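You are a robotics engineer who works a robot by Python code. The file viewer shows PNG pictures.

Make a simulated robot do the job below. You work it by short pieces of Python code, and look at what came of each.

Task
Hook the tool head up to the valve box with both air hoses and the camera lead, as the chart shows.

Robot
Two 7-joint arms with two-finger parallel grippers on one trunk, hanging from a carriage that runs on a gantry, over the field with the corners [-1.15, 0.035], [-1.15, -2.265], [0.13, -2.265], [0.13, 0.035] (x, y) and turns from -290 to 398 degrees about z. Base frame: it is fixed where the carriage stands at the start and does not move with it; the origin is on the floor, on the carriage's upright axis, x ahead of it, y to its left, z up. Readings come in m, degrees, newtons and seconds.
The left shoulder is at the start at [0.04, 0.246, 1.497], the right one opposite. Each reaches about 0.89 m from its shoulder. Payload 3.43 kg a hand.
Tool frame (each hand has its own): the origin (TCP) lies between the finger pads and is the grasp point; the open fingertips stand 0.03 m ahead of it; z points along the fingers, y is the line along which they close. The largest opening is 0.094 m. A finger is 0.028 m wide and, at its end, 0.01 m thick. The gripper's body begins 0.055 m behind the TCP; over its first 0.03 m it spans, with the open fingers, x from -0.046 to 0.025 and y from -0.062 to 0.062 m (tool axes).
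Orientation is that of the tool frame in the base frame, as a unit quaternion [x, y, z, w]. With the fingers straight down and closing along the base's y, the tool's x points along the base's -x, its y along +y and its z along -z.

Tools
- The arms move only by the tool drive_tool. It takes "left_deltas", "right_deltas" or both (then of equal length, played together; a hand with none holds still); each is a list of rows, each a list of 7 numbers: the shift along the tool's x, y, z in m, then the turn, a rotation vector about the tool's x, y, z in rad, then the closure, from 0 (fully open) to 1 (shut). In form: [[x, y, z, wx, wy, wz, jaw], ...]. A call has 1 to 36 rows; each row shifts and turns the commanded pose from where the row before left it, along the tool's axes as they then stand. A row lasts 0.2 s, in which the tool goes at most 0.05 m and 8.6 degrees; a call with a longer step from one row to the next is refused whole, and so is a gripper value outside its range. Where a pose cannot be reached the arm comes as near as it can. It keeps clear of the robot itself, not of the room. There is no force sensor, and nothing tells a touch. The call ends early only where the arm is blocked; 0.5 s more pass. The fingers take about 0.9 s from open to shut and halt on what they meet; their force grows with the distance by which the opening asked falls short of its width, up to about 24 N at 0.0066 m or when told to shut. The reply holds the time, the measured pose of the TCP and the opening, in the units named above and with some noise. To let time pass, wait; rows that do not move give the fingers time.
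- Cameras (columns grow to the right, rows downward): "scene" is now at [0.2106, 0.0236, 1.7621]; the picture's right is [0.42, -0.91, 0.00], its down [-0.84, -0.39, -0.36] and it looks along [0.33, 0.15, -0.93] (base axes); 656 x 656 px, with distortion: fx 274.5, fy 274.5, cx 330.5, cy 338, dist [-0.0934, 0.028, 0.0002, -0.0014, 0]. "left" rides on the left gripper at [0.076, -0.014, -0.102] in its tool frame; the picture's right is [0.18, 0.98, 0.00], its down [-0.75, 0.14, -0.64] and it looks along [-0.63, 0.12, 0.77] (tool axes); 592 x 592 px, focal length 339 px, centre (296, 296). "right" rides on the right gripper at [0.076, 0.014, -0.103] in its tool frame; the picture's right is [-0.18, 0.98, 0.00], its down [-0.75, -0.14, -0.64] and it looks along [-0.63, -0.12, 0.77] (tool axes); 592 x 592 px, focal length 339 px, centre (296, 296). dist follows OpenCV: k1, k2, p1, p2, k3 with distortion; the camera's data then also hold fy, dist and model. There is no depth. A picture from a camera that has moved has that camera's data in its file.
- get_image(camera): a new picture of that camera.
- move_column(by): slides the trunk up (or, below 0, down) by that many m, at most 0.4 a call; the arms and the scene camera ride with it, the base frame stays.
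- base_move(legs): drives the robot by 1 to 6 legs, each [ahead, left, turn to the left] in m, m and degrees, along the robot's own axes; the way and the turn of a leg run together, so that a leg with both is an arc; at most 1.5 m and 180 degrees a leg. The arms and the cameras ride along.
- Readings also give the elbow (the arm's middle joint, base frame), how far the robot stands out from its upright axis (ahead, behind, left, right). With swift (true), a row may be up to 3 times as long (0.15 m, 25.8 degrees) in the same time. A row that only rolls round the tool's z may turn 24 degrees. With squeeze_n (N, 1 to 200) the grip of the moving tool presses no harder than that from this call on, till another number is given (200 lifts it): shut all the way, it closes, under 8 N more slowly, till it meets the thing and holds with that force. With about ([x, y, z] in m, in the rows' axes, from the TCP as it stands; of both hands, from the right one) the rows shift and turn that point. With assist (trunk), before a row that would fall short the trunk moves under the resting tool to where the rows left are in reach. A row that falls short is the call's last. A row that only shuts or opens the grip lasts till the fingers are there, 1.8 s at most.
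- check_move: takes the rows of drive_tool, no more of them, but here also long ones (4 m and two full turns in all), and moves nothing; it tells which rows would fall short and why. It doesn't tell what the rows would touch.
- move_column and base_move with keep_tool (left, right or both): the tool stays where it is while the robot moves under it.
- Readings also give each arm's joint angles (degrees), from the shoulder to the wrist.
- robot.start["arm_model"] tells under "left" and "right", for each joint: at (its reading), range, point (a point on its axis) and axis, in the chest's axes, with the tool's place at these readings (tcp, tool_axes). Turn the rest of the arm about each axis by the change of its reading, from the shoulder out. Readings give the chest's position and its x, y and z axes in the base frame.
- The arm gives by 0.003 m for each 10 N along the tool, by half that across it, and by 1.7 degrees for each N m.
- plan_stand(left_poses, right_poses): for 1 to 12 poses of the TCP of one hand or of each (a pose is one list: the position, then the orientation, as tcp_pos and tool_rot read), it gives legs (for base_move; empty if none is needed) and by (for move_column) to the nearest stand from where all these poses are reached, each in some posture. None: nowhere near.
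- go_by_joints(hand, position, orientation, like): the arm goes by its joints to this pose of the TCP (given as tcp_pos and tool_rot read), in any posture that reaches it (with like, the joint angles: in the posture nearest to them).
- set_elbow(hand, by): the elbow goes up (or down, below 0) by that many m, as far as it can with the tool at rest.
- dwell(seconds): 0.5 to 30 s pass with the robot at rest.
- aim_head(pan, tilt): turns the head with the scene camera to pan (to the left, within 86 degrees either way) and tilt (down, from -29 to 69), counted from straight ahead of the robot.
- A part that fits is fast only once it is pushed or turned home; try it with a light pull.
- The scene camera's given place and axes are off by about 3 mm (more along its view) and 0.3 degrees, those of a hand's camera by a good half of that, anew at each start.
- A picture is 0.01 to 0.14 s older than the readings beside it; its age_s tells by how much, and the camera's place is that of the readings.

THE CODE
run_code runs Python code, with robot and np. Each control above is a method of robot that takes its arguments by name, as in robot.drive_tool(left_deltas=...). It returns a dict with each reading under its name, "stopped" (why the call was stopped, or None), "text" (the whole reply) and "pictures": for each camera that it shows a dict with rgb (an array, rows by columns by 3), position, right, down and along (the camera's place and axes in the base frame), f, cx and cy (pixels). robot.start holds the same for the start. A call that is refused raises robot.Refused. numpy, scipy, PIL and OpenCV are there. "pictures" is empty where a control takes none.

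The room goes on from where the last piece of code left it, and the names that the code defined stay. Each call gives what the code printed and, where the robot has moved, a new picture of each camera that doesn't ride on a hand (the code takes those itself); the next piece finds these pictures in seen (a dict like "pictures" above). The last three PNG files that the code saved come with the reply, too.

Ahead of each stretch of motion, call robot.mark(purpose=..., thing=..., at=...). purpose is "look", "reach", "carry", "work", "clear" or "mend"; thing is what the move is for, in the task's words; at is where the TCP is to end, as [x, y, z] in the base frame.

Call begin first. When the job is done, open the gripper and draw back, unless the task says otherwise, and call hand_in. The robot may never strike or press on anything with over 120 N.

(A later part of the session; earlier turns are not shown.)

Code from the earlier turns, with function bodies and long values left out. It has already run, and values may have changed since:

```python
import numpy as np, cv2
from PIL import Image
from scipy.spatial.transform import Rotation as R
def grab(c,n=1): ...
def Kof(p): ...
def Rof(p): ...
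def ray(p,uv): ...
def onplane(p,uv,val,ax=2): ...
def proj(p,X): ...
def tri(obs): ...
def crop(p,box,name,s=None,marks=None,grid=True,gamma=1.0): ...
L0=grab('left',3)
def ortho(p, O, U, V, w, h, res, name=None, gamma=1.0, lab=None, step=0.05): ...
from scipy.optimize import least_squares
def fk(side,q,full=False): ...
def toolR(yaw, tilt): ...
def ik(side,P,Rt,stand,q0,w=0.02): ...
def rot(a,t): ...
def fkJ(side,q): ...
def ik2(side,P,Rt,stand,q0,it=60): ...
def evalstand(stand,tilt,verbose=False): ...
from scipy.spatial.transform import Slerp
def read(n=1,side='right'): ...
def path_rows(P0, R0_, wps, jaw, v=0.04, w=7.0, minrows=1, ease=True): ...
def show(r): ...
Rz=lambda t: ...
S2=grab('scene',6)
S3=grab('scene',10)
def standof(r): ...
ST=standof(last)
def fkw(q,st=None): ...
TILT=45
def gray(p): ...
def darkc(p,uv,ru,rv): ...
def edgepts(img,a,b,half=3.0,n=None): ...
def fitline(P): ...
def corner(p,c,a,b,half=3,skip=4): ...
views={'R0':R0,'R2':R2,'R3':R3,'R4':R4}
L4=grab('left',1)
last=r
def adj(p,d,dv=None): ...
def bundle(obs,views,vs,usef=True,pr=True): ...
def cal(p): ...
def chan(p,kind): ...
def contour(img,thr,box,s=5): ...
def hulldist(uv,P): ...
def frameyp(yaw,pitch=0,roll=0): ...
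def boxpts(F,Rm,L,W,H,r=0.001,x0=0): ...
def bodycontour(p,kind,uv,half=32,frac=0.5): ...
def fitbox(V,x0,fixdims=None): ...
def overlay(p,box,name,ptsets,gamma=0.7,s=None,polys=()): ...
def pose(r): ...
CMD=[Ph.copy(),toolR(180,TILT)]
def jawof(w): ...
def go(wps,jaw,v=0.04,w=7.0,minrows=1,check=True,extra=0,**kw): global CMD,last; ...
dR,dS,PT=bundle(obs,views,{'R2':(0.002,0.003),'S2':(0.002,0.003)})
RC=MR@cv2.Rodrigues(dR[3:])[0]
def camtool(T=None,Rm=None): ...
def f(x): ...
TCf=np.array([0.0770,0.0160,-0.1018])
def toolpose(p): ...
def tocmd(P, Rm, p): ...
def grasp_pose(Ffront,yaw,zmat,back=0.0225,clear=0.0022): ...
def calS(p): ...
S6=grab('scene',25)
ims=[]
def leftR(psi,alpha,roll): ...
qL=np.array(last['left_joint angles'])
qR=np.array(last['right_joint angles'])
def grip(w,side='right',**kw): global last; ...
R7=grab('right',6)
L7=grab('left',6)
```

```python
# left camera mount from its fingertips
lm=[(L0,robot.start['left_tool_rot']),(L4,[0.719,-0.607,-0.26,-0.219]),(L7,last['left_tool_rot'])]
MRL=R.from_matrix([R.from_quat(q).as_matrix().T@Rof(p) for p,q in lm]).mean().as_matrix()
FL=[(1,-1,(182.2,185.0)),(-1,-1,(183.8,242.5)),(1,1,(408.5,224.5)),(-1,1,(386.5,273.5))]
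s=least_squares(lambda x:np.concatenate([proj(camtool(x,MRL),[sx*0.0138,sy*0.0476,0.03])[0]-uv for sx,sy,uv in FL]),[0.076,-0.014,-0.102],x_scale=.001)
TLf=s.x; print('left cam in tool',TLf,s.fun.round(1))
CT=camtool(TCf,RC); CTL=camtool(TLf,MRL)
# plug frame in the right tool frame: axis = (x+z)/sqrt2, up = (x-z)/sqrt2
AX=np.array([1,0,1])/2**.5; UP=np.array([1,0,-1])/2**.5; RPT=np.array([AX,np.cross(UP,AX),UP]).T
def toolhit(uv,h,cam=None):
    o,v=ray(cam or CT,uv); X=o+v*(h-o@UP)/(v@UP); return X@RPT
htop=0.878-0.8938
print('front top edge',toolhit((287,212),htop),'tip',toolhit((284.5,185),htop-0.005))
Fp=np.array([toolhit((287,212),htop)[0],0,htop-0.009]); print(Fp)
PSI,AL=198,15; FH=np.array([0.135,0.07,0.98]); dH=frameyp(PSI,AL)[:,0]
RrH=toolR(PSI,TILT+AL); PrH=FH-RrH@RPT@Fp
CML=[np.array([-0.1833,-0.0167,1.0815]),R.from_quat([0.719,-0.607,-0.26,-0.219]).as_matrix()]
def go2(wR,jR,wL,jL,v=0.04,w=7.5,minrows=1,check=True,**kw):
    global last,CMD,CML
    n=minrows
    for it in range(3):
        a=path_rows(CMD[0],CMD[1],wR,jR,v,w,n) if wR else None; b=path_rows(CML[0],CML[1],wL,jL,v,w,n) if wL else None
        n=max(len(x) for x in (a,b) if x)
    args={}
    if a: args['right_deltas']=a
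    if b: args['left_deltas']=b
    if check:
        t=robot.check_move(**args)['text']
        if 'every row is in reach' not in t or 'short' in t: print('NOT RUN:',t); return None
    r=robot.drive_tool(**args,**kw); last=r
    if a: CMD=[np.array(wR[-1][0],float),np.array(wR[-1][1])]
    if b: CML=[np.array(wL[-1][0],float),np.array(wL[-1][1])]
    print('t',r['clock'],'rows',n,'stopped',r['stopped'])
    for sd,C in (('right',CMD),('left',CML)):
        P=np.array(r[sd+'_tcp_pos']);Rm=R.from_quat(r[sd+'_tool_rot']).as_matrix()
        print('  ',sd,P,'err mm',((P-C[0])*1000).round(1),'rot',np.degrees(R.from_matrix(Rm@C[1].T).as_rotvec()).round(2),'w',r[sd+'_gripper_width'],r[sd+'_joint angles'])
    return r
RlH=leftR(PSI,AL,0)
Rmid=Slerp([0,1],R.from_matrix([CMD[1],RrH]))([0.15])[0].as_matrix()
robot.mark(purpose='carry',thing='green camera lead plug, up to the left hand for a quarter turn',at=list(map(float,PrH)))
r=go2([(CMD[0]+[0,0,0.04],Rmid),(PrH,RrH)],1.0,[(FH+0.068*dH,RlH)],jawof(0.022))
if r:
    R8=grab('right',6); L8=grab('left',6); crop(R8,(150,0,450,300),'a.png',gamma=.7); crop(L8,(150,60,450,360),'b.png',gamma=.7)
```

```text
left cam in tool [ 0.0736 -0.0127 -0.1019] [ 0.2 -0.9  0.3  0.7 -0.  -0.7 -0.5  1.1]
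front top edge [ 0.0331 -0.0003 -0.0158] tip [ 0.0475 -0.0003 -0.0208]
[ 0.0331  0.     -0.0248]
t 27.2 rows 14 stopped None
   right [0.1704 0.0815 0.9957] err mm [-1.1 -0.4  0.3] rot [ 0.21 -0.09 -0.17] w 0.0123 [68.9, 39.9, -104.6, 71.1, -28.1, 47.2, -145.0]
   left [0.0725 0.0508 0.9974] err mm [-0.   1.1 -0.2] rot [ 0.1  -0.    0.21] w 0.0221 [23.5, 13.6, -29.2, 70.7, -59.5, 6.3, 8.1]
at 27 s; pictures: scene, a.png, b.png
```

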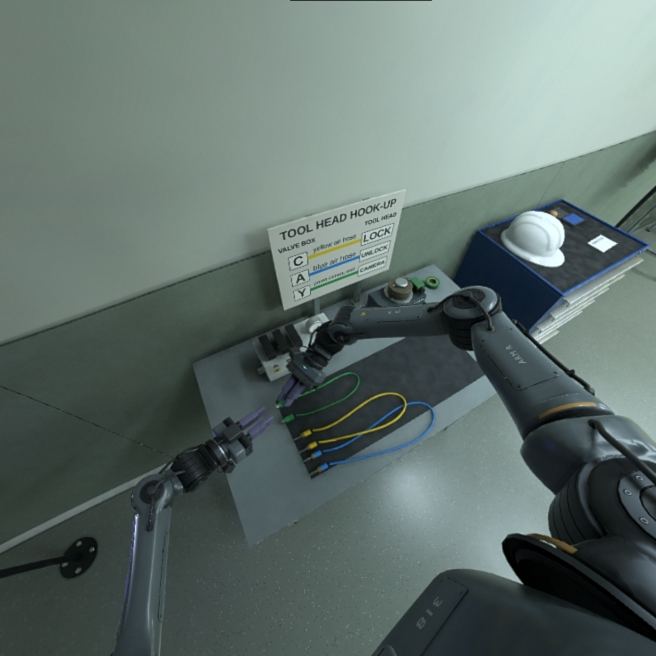

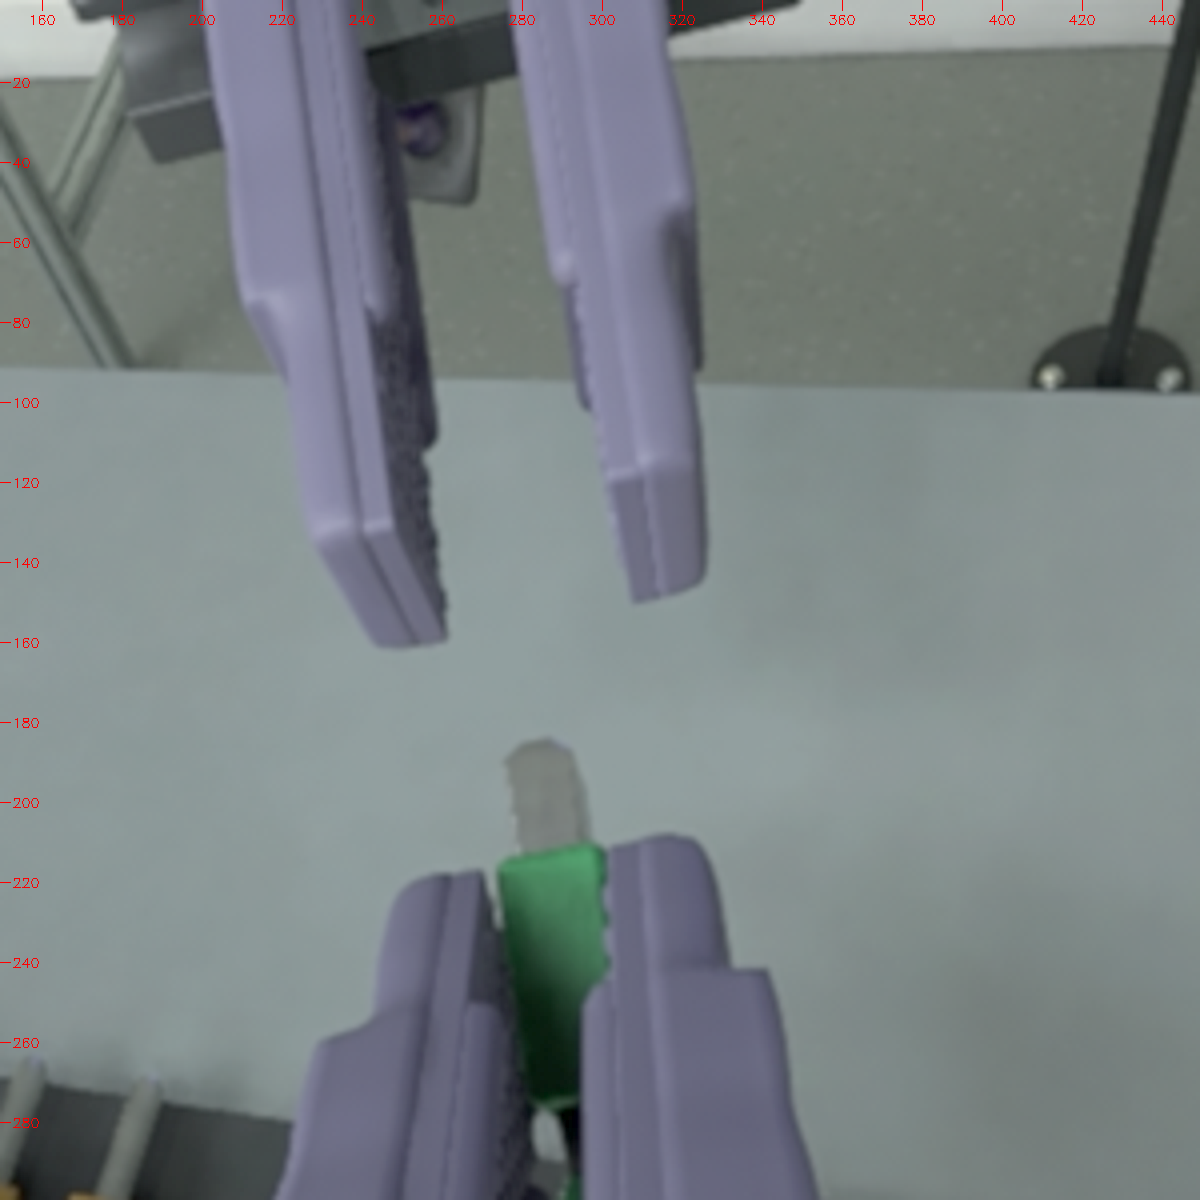

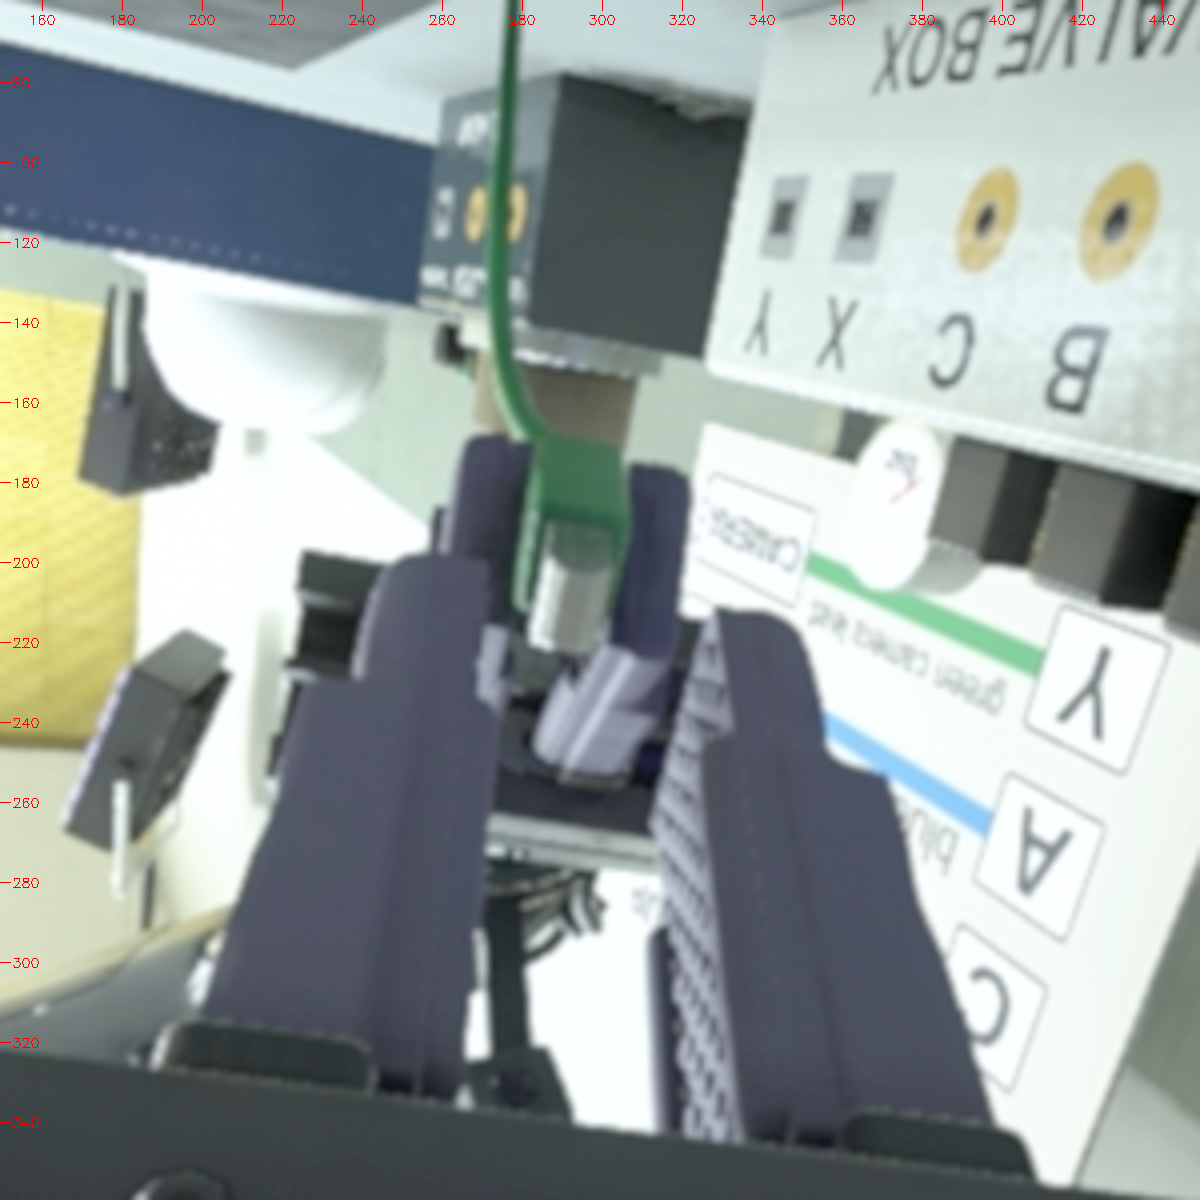

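```python
L8=grab('left',12)
_=ortho(L8,(0.24,0.2101,0.94),(1,0,0),(0,0,-1),0.145,0.05,0.000125,'a.png',gamma=1.5,step=0.01)
crop(L8,(255,160,335,240),'b.png',gamma=.9)
# left fingertips as the right camera sees them -> offset of the left tool, in the plug frame of the right tool
def Lin_R(): # nominal left tool pose in right tool frame
    return CMD[1].T@(CML[0]-CMD[0]),CMD[1].T@CML[1]
Pl,Rl=Lin_R()
ob=[(sx,sy) for sx in(-1,1) for sy in (-1,1)]
for sx,sy in ob: print(sx,sy,proj(CT,Pl+Rl@np.array([sx*.0138,sy*(.0221/2+.0006),.03]))[0])
print(Pl@RPT-Fp)
```

```text
-1 -1 [246.9422 129.1786]
-1 1 [299.5968 118.1671]
1 -1 [261.4806 159.42  ]
1 1 [306.0192 150.6299]
[ 0.068 -0.     0.   ]
at 27 s; pictures: a.png, b.png
```

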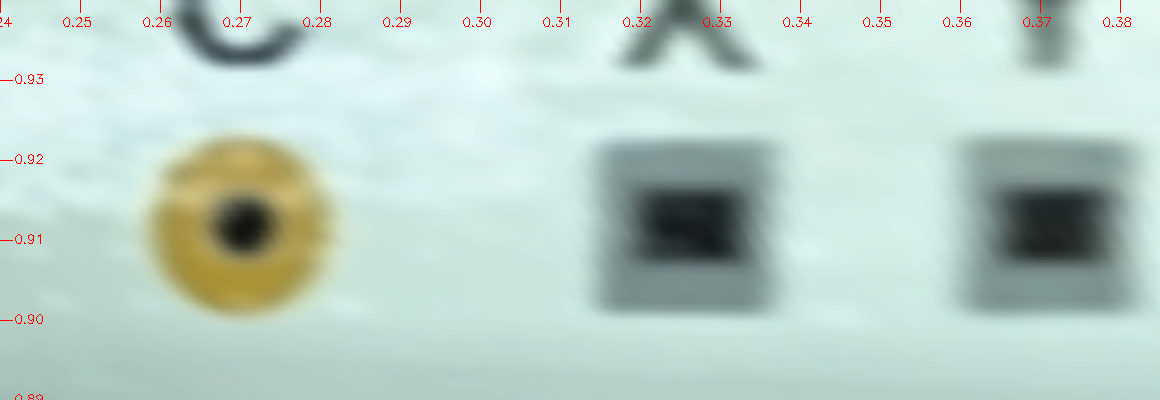

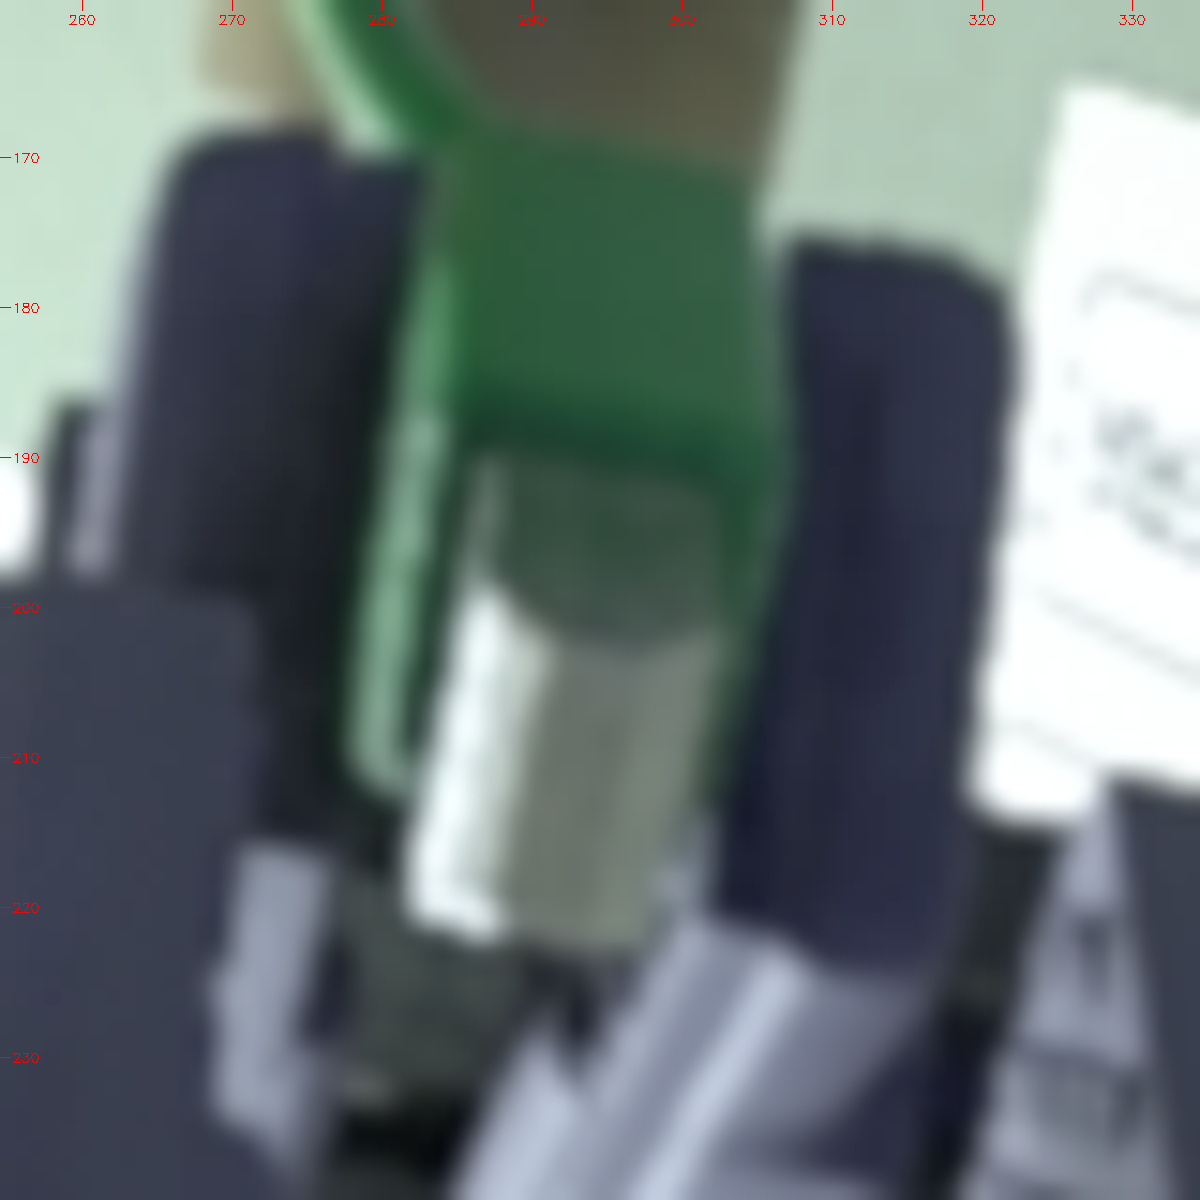

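```python
print(proj(CTL,[(0,0,0.068-0.0145),(0.006,0,0.068-0.0145),(-0.006,0,0.068-0.0145)]))
# stereo position of the nose in the right tool frame
def camL_inR(off=np.zeros(3)):
    Pl,Rl=Lin_R(); return camtool(Pl+RPT@off+Rl@TLf,Rl@MRL)
cl=camL_inR(np.array([-0.0004,0,0]))
X,e=tri([(CT,(284.8,184.3)),(cl,(291.5,222.5))]); print('nose top',X@RPT-Fp,e)
robot.mark(purpose='reach',thing='metal tongue of the green plug (left hand)',at=list(map(float,FH+0.0335*dH)))
latH=CMD[1]@np.array([0,1.,0])
r=go2(None,1.0,[(FH+0.0335*dH-0.0005*latH,RlH)],jawof(0.022),v=0.015)
R9=grab('right',4); crop(R9,(200,110,380,290),'a.png',gamma=.7)
```

```text
[[294.1803 209.8224]
 [296.4197 198.4358]
 [292.04   220.7044]]
nose top [ 0.0131 -0.0004  0.0075] [0.0004, 0.0004]
t 28.4 rows 4 stopped None
   right [0.1704 0.0817 0.9956] err mm [-1.1 -0.2  0.2] rot [ 0.21 -0.09 -0.17] w 0.0123 [68.9, 39.9, -104.6, 71.1, -28.1, 47.1, -144.9]
   left [0.1035 0.0599 0.9889] err mm [-0.9  0.4  0.2] rot [0.01 0.15 0.3 ] w 0.0221 [25.4, 9.9, -31.6, 65.9, -56.9, 5.8, 6.3]
at 28 s; pictures: scene, a.png
```

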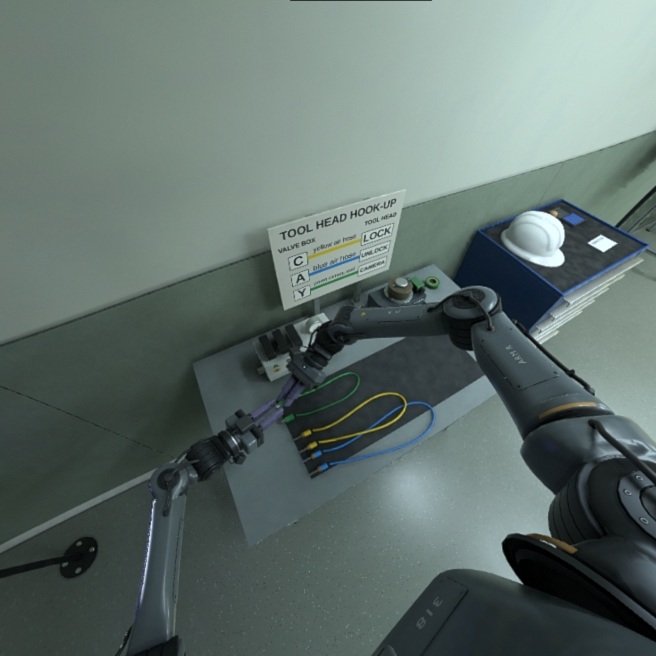

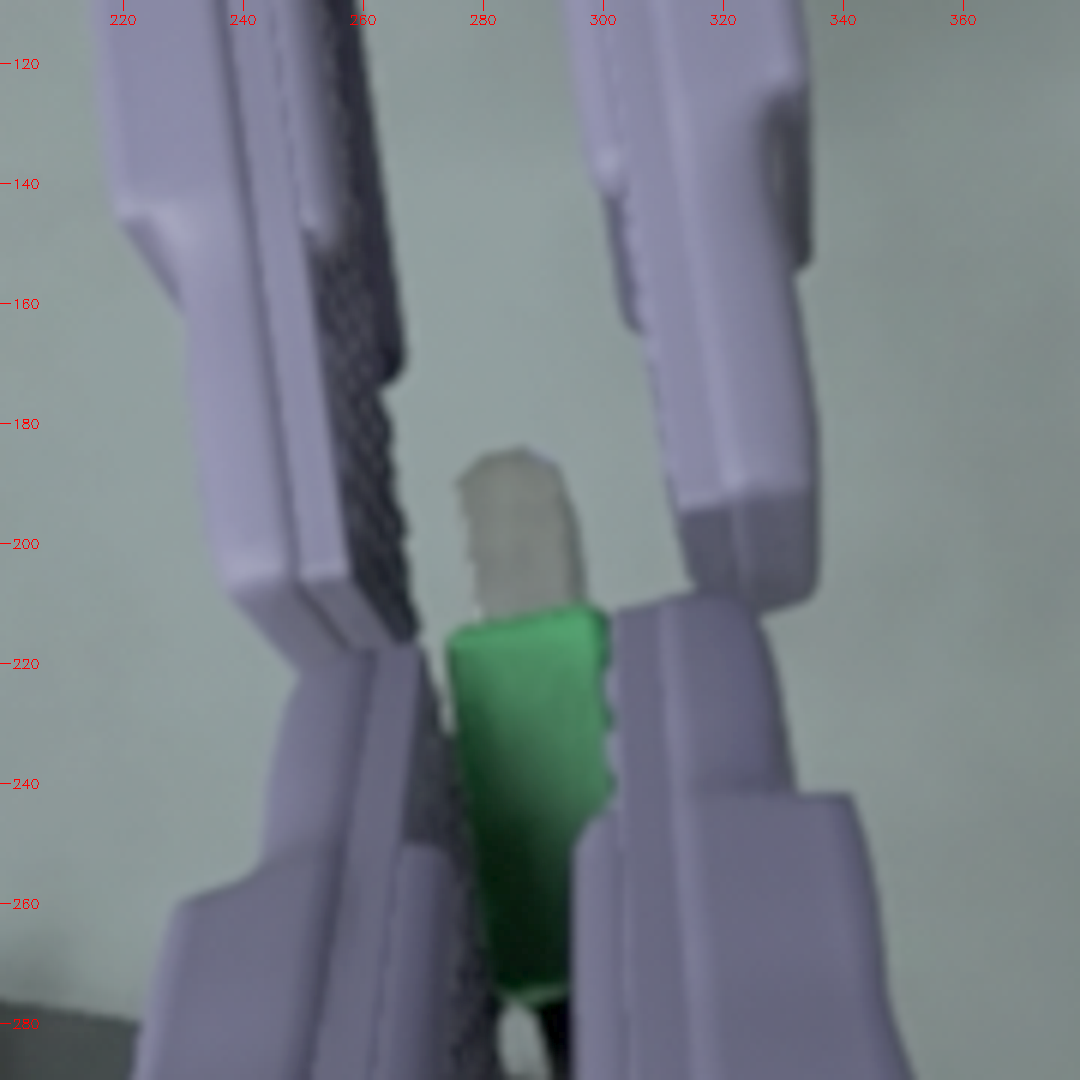

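```python
r=grip(None,'left')
R9=grab('right',4); crop(R9,(200,110,380,290),'a.png',gamma=.7)
```

```text
t 29.5 stopped None wR 0.0123 wL 0.0071 R [0.1704, 0.0818, 0.9957] L [0.1035, 0.0599, 0.989]
at 30 s; pictures: scene, a.png
```

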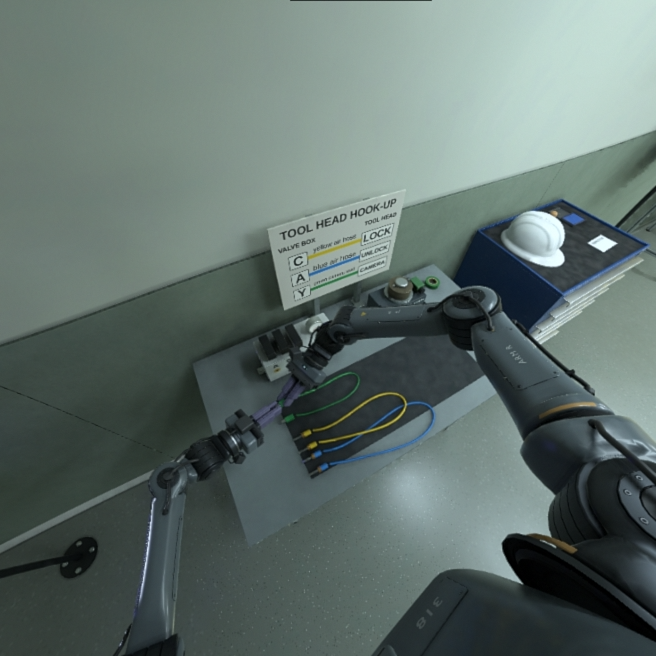

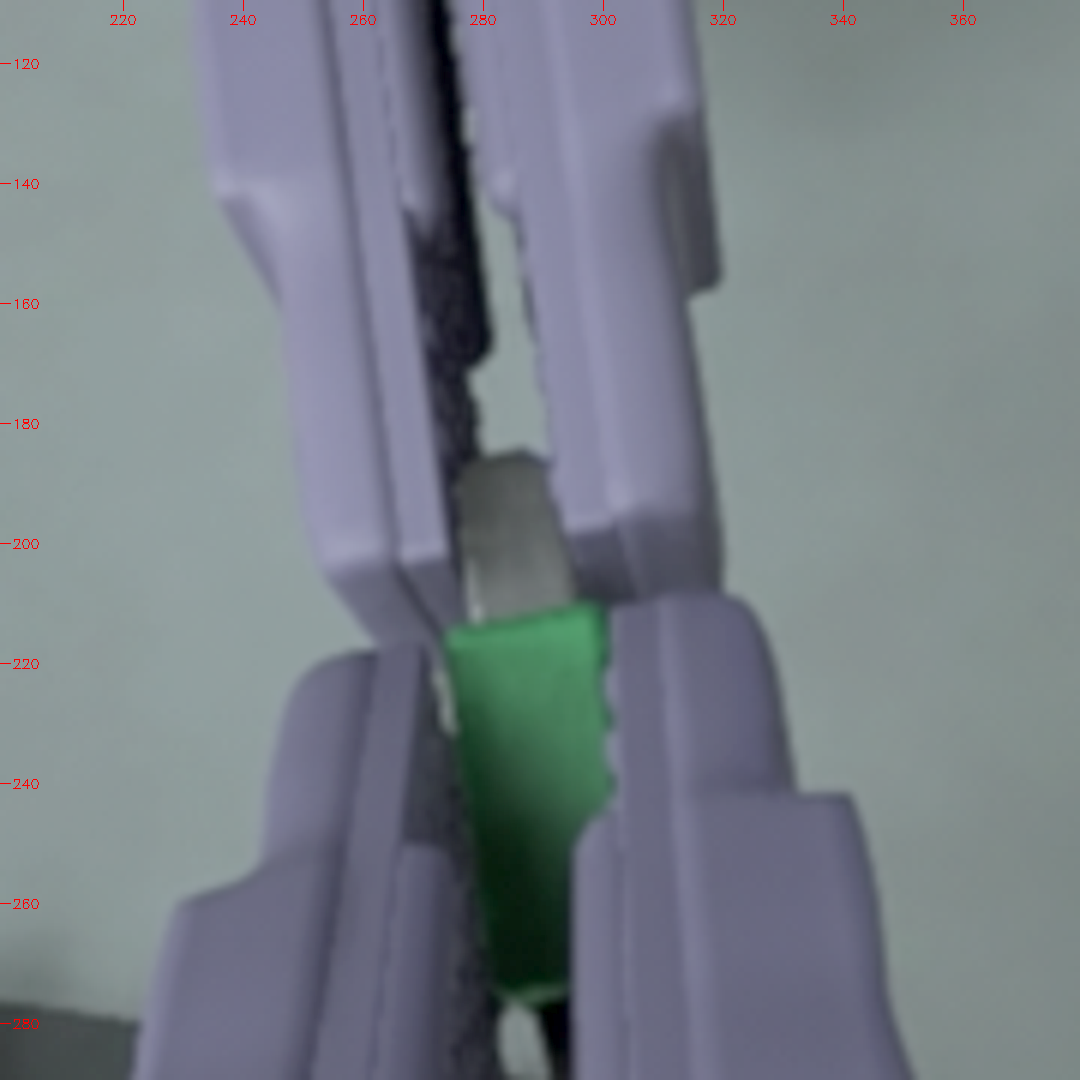

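```python
def turn_plug(sign,xoff,lift):
    global last,CML
    robot.mark(purpose='work',thing='green camera lead plug: quarter turn to match the socket',at=list(map(float,CML[0])))
    grip(0.034)
    Rn=CML[1]@rot([0,0,1],np.radians(90*sign))
    Pn=CML[0]+CML[1]@[xoff,0,0]-Rn@[xoff,0,0]-lift*CML[1][:,0]
    rows=[[0,0,0,0,0,float(np.radians(a*sign)),1] for a in (12,22,22,22,12)]+[[*map(float,Rn.T@(Pn-CML[0])),0,0,0,1]]
    t=robot.check_move(left_deltas=rows)['text']; print(t)
    if 'short' in t: return
    last=robot.drive_tool(left_deltas=rows); CML=[Pn,Rn]
    print(last['stopped'],last['left_tcp_pos'],Pn,np.degrees(R.from_matrix(R.from_quat(last['left_tool_rot']).as_matrix()@Rn.T).as_rotvec()),last['left_gripper_width'],last['left_joint angles'])
turn_plug(+1,-0.0013,0.001)
R10=grab('right',6); L10=grab('left',6); crop(R10,(200,130,380,310),'a.png',gamma=.7); crop(L10,(190,110,400,320),'b.png',gamma=.8)
```

```text
t 30.3 stopped None wR 0.0341 wL 0.0071 R [0.1704, 0.0817, 0.9957] L [0.1035, 0.0599, 0.9888]
every row is in reach
None [0.1031, 0.061, 0.9908] [0.1045 0.0609 0.9909] [ 0.2649 -0.2403  0.018 ] 0.0071 [33.6, 19.6, -55.2, 70.7, -38.3, 18.1, -67.4]
at 32 s; pictures: scene, a.png, b.png
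```

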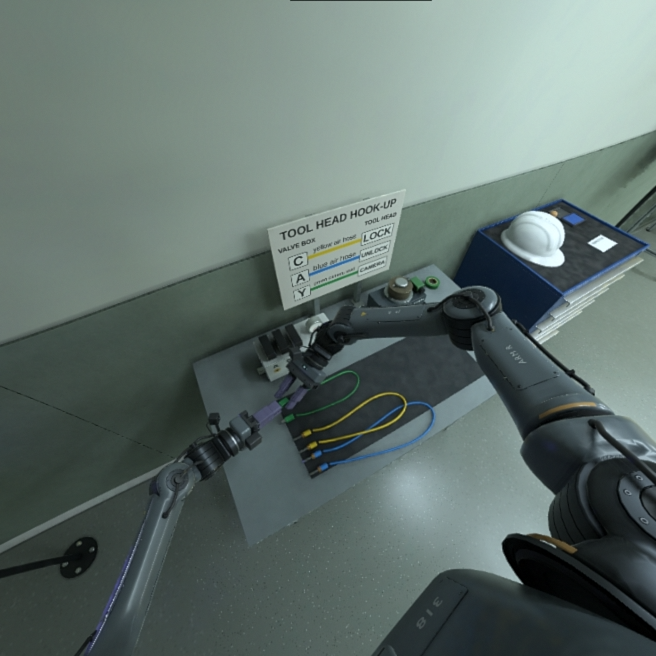

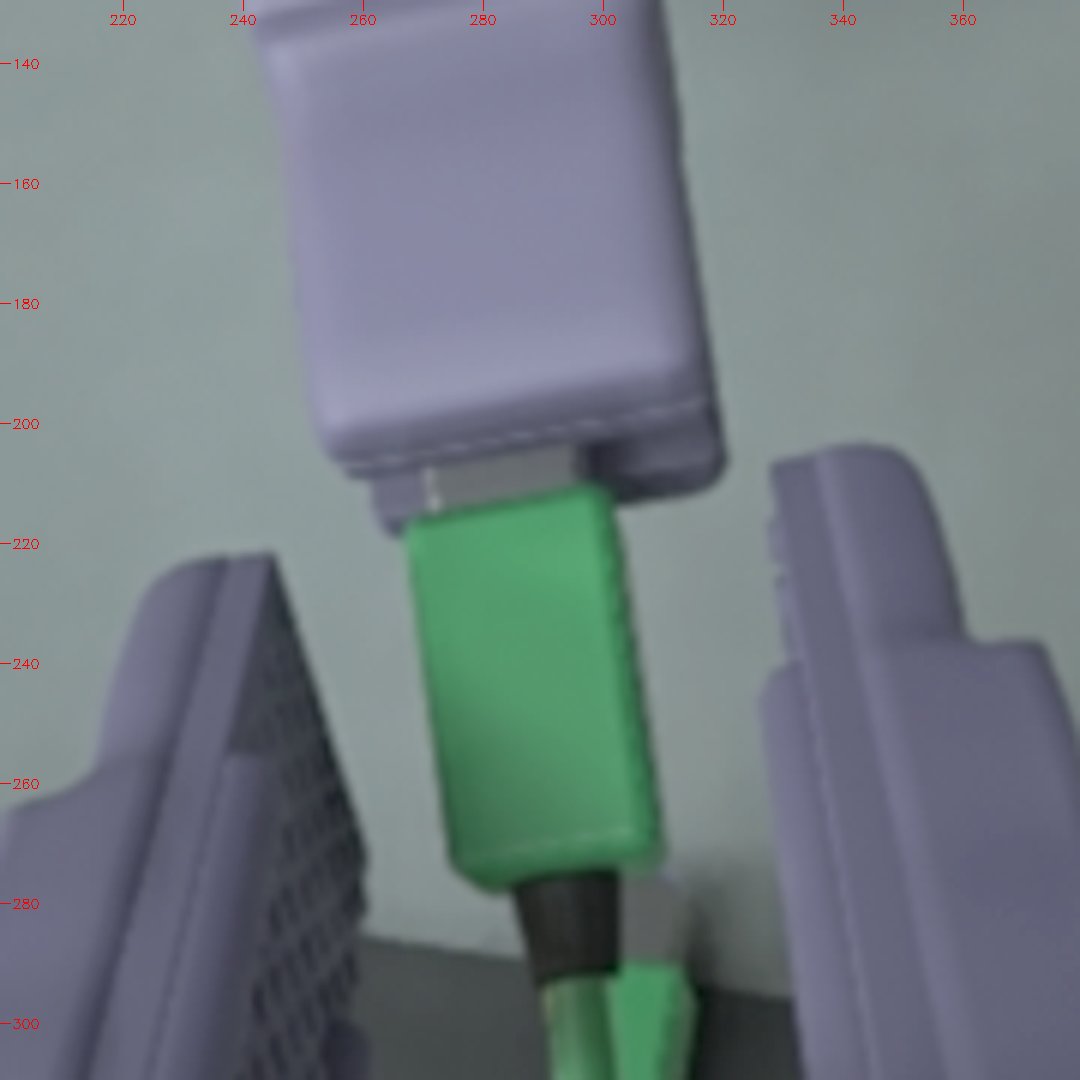

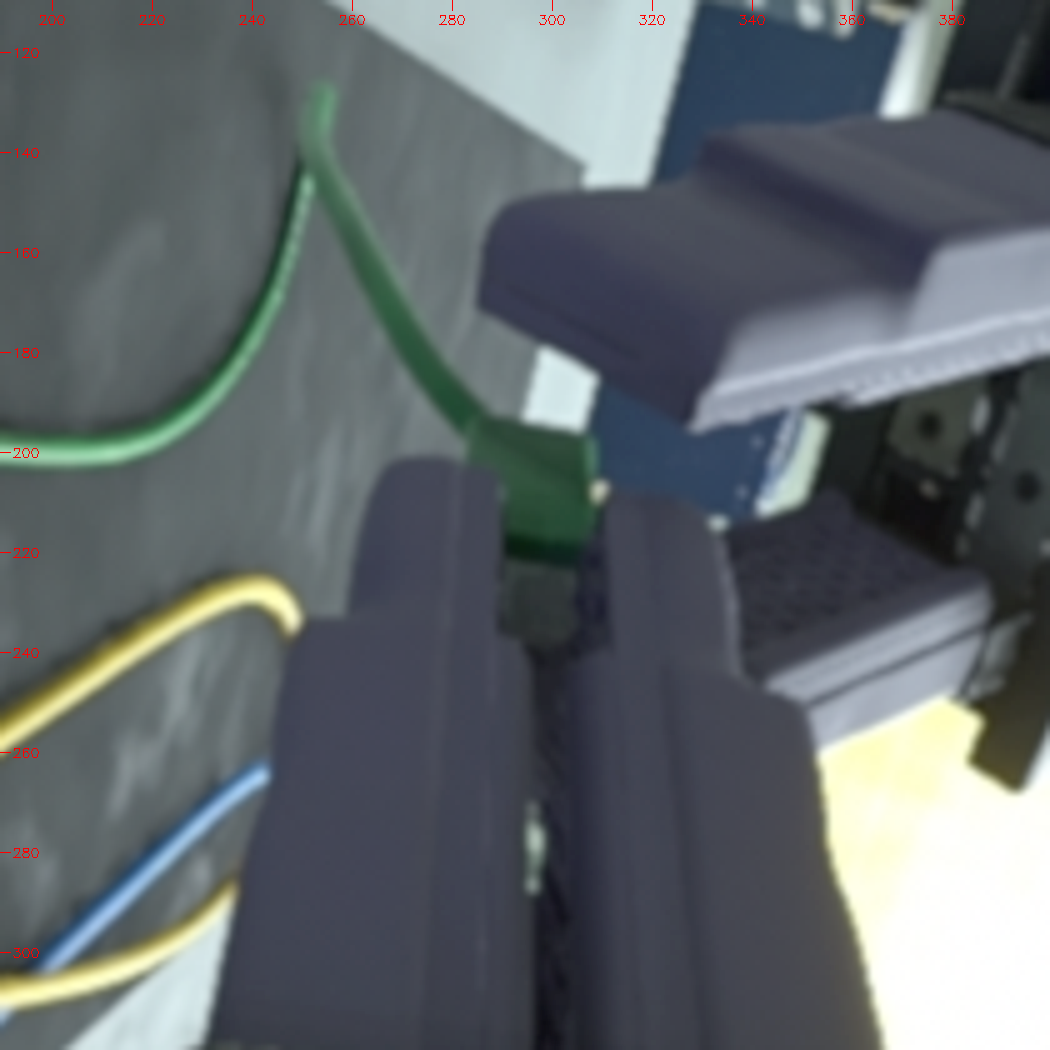

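```python
r=grip(None)
robot.mark(purpose='clear',thing='left hand off the green plug',at=list(map(float,FH+0.085*dH)))
grip(0.03,'left')
r=go2(None,1.0,[(CML[0]+0.05*dH,CML[1])],jawof(0.03),v=0.025)
R11=grab('right',10); L11=grab('left',10); crop(R11,(220,110,370,290),'a.png',gamma=.7); crop(L11,(240,110,380,250),'b.png',gamma=.7)
```

```text
t 32.7 stopped None wR 0.015 wL 0.0071 R [0.1705, 0.0811, 0.9955] L [0.1038, 0.0622, 0.9897]
t 33.7 stopped None wR 0.015 wL 0.0298 R [0.1706, 0.0814, 0.9956] L [0.1042, 0.0619, 0.9896]
t 34.8 rows 4 stopped None
   right [0.1706 0.0812 0.9954] err mm [-0.9 -0.7  0. ] rot [ 0.21 -0.09 -0.17] w 0.015 [68.9, 39.9, -104.7, 70.9, -28.1, 47.3, -145.0]
   left [0.058  0.0461 1.0028] err mm [-0.6  0.1 -1. ] rot [ 0.17 -0.26  0.14] w 0.0298 [31.0, 26.0, -51.3, 77.3, -41.2, 18.7, -66.5]
at 35 s; pictures: scene, a.png, b.png
```

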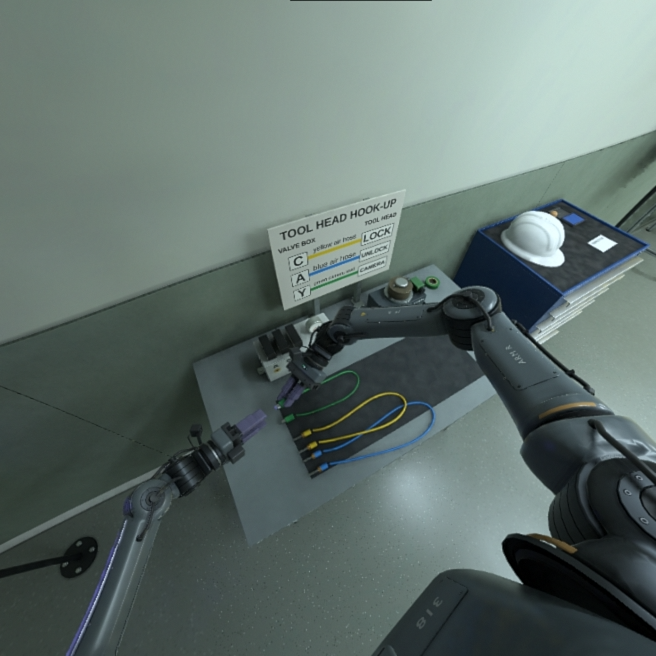

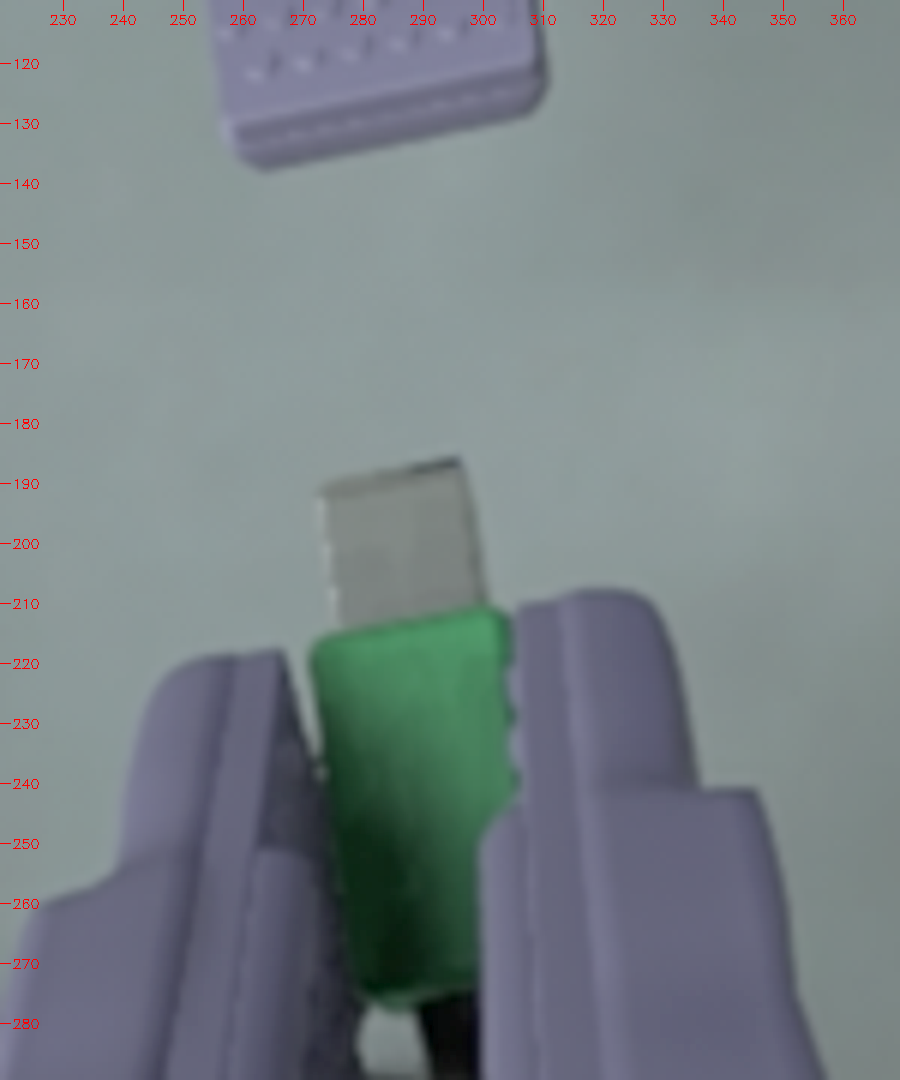

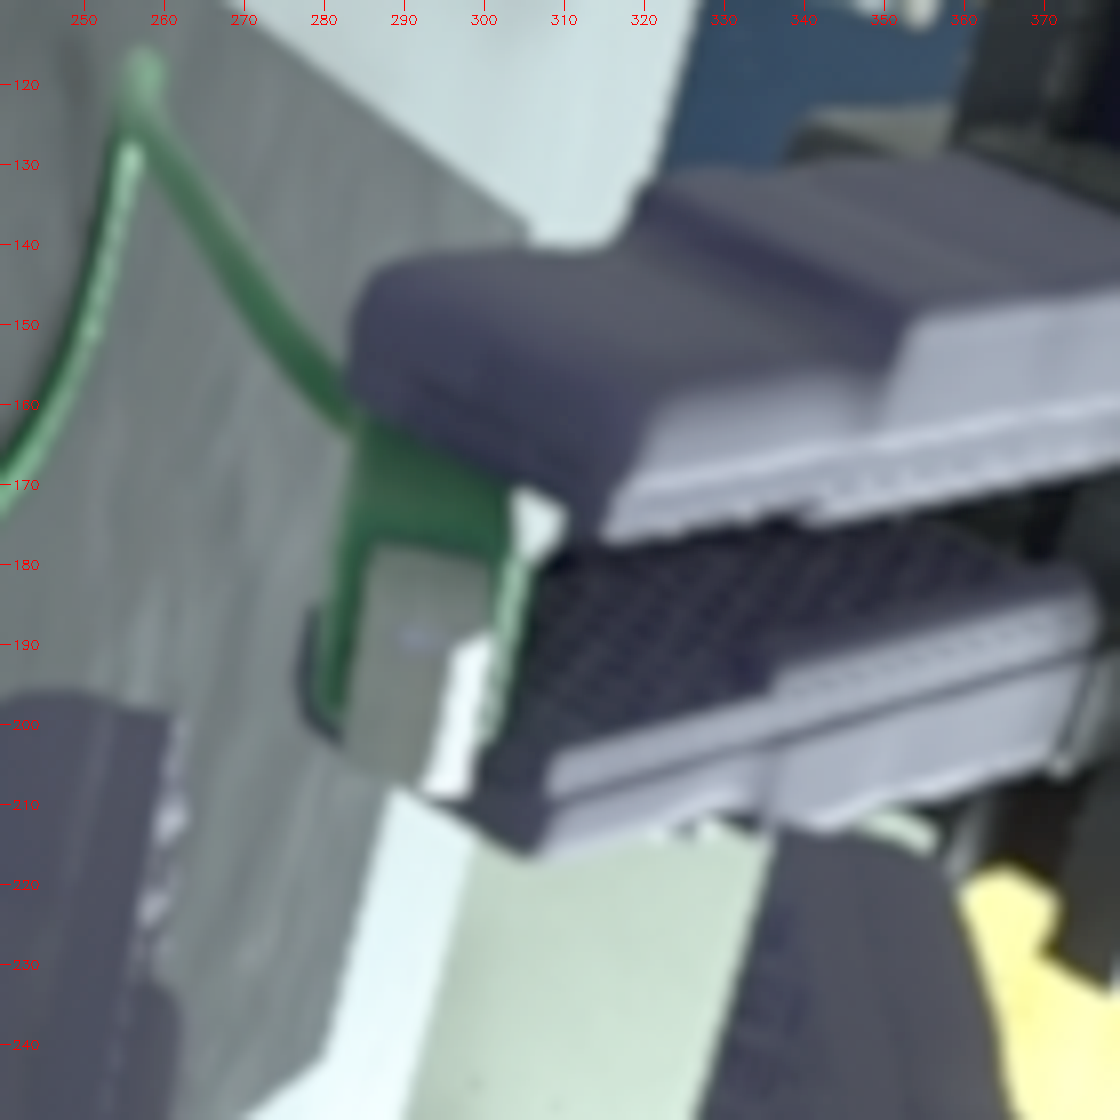

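```python
def drawmodel(p,cam,segs,box,name,gamma=.7,s=None):
    x0,y0,x1,y1=box; s=s or max(1,int(1100/max(x1-x0,y1-y0)))
    crop(p,box,name,s=s,gamma=gamma); a=np.array(Image.open(name))
    for P,col in segs:
        uv=(proj(cam,P)-[x0,y0]+.5)*s
        cv2.polylines(a,[np.round(uv*16).astype(np.int32)],False,col,1,cv2.LINE_AA,4)
    Image.fromarray(a).save(name)
def rect(x,w,h): return np.array([(x,-w/2,-h/2),(x,w/2,-h/2),(x,w/2,h/2),(x,-w/2,h/2),(x,-w/2,-h/2)])
def rjsegs(F,Rm,W=0.016,H=0.0132,tw=0.0115,th=0.008,TL=0.0128):
    S=[rect(0,W,H),rect(-0.028,W,H),rect(0,tw,th),rect(TL-0.002,tw,th),rect(TL,tw,0.003)]
    S+=[np.array([a,b]) for a,b in zip(S[0],S[1])]+[np.array([a,b,c]) for a,b,c in zip(S[2],S[3],S[4])]
    return [(F+P@Rm.T,(255,0,255)) for P in S]
def fingersegs(w): return [(np.array([(.0138,sy*(w/2+.0006),0.0),(.0138,sy*(w/2+.0006),.03),(-.0138,sy*(w/2+.0006),.03),(-.0138,sy*(w/2+.0006),0)]),(255,255,0)) for sy in(-1,1)]
wg=0.015
fo=[((.0138,wg/2+.0006,.03),(315.2,177.2)),((-.0138,wg/2+.0006,.03),(283.5,161.0)),((.0138,-wg/2-.0006,.03),(308.0,204.0))]
s=least_squares(lambda x:np.r_[np.concatenate([proj(camL_inR(x),X)[0]-uv for X,uv in fo])/0.5,x/0.001],np.zeros(3),x_scale=.001); print(s.x,s.fun.round(1))
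cl=camL_inR(s.x)
X1,e1=tri([(CT,(296.2,185.7)),(cl,(296,190.3))]); X2,e2=tri([(CT,(272.3,190.3)),(cl,(292.5,208.7))]); print(X1@RPT,e1,X2@RPT,e2)
Fp1=np.array([0.0331,-0.0002,-0.0228])
drawmodel(R11,CT,rjsegs(RPT@Fp1,RPT)+fingersegs(wg),(245,170,345,290),'a.png'); drawmodel(L11,cl,rjsegs(RPT@Fp1,RPT)+fingersegs(wg),(265,150,335,220),'b.png')
```

```text
[ 0.0009 -0.0018  0.0001] [ 0.3  1.3 -2.8 -2.6  2.7  1.   0.9 -1.8  0.1]
[ 0.0467 -0.0054 -0.022 ] [0.0, 0.0] [ 0.0464  0.0055 -0.0219] [0.0002, 0.0002]
at 35 s; pictures: a.png, b.png
```

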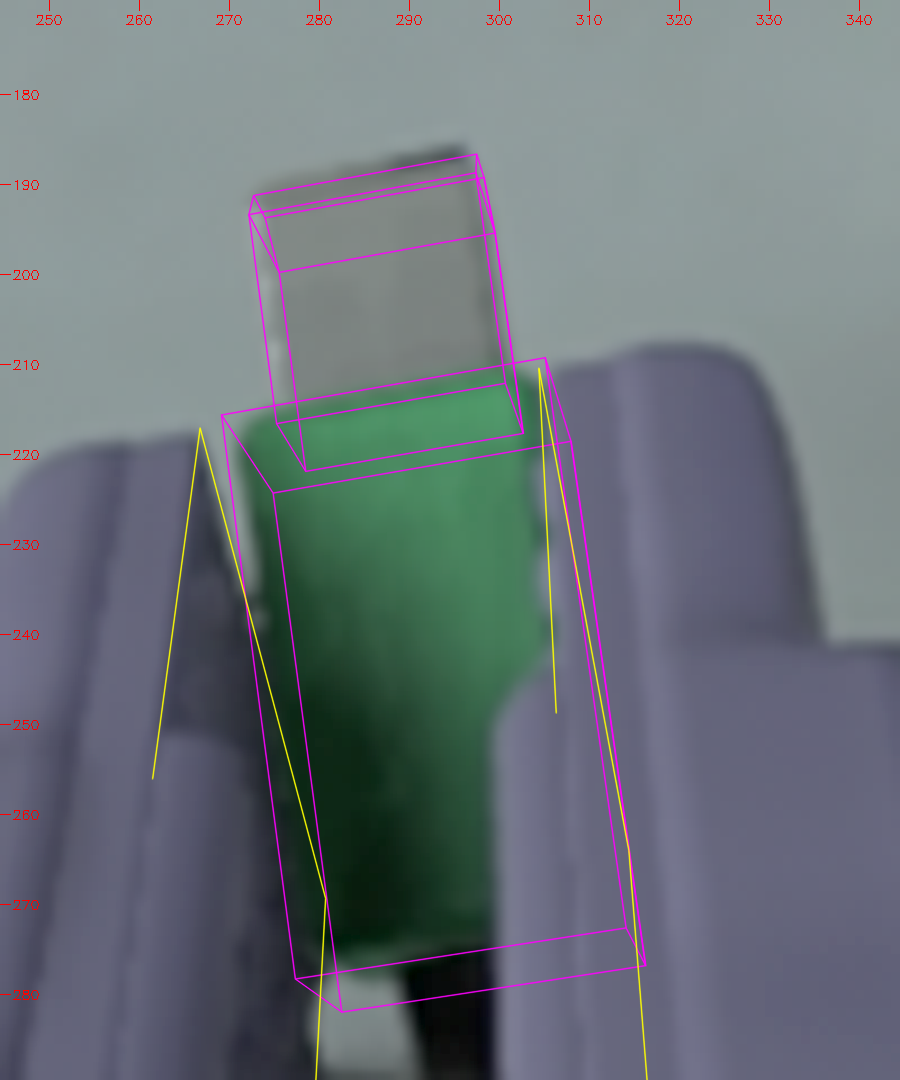

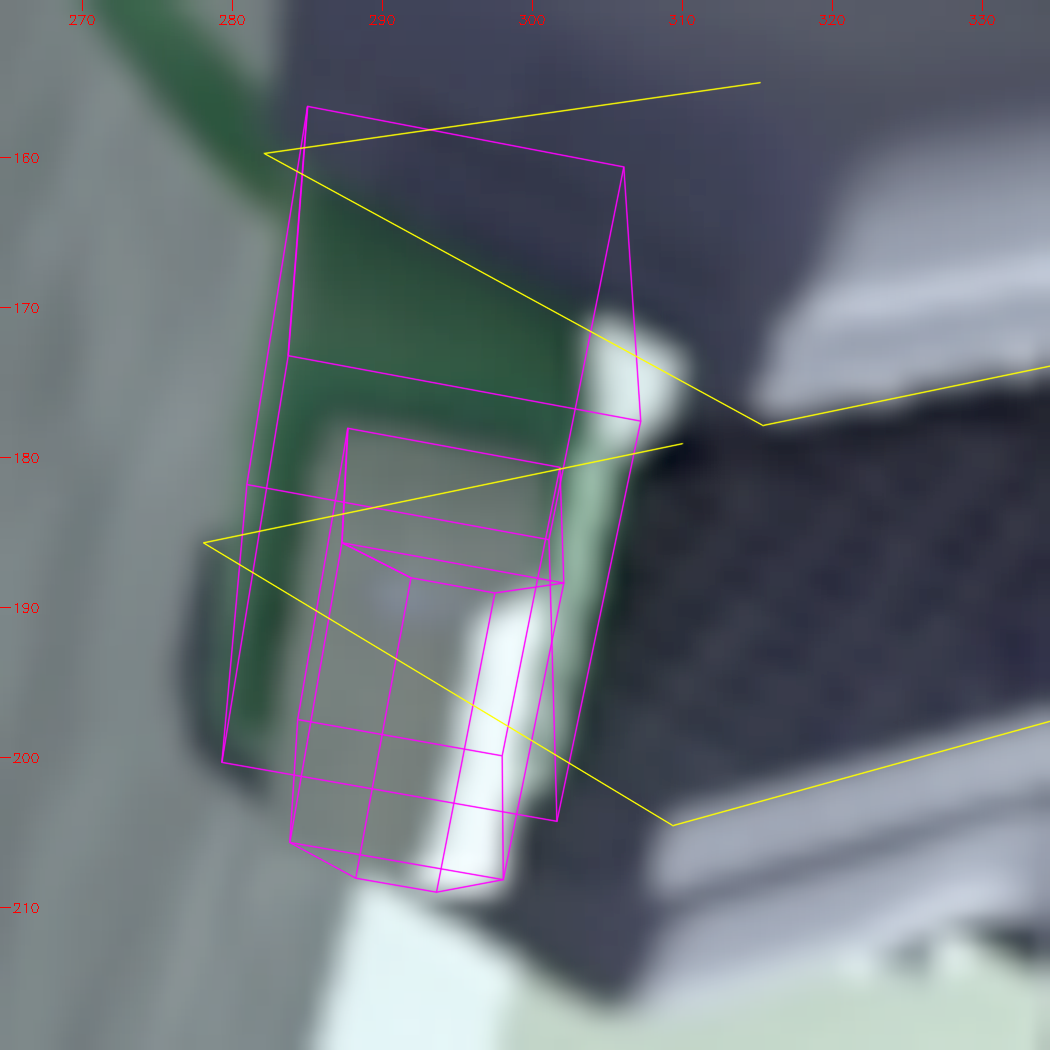

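```python
TIP=np.array([0.0467,0.0,-0.0233])
def at_tip(X,yaw=90,al=0,tip=None):
    Rt=toolR(yaw,TILT+al); return np.array(X)-Rt@RPT@(TIP if tip is None else tip),Rt
CAMP=np.array([0.739,0.2101,0.9145])
robot.mark(purpose='carry',thing='green camera lead to the CAMERA socket of the tool head',at=list(map(float,at_tip(CAMP+[0,0.0128,0])[0])))
r=go([at_tip((0.28,0.12,1.02),150,8),at_tip((0.48,0.135,1.01),108,2),at_tip((0.69,0.145,0.945))],1.0,v=0.04,w=7)
if r:
    R12=grab('right',8); views['R12']=R12; crop(R12,(0,0,592,400),'a.png',gamma=.8); print(toolpose(R12)[0]-CMD[0])
```

```text
t 39.1 rows 20 stopped None tcp [0.6893 0.0981 0.9665] err mm [-0.7 -0.2 -1.8] rot err [ 0.15 -0.07 -0.03] w 0.015 q [41.0, 85.3, -90.9, 82.7, 4.6, -4.2, -83.0]
[ 0.     -0.0001  0.0002]
at 40 s; pictures: scene, a.png
```

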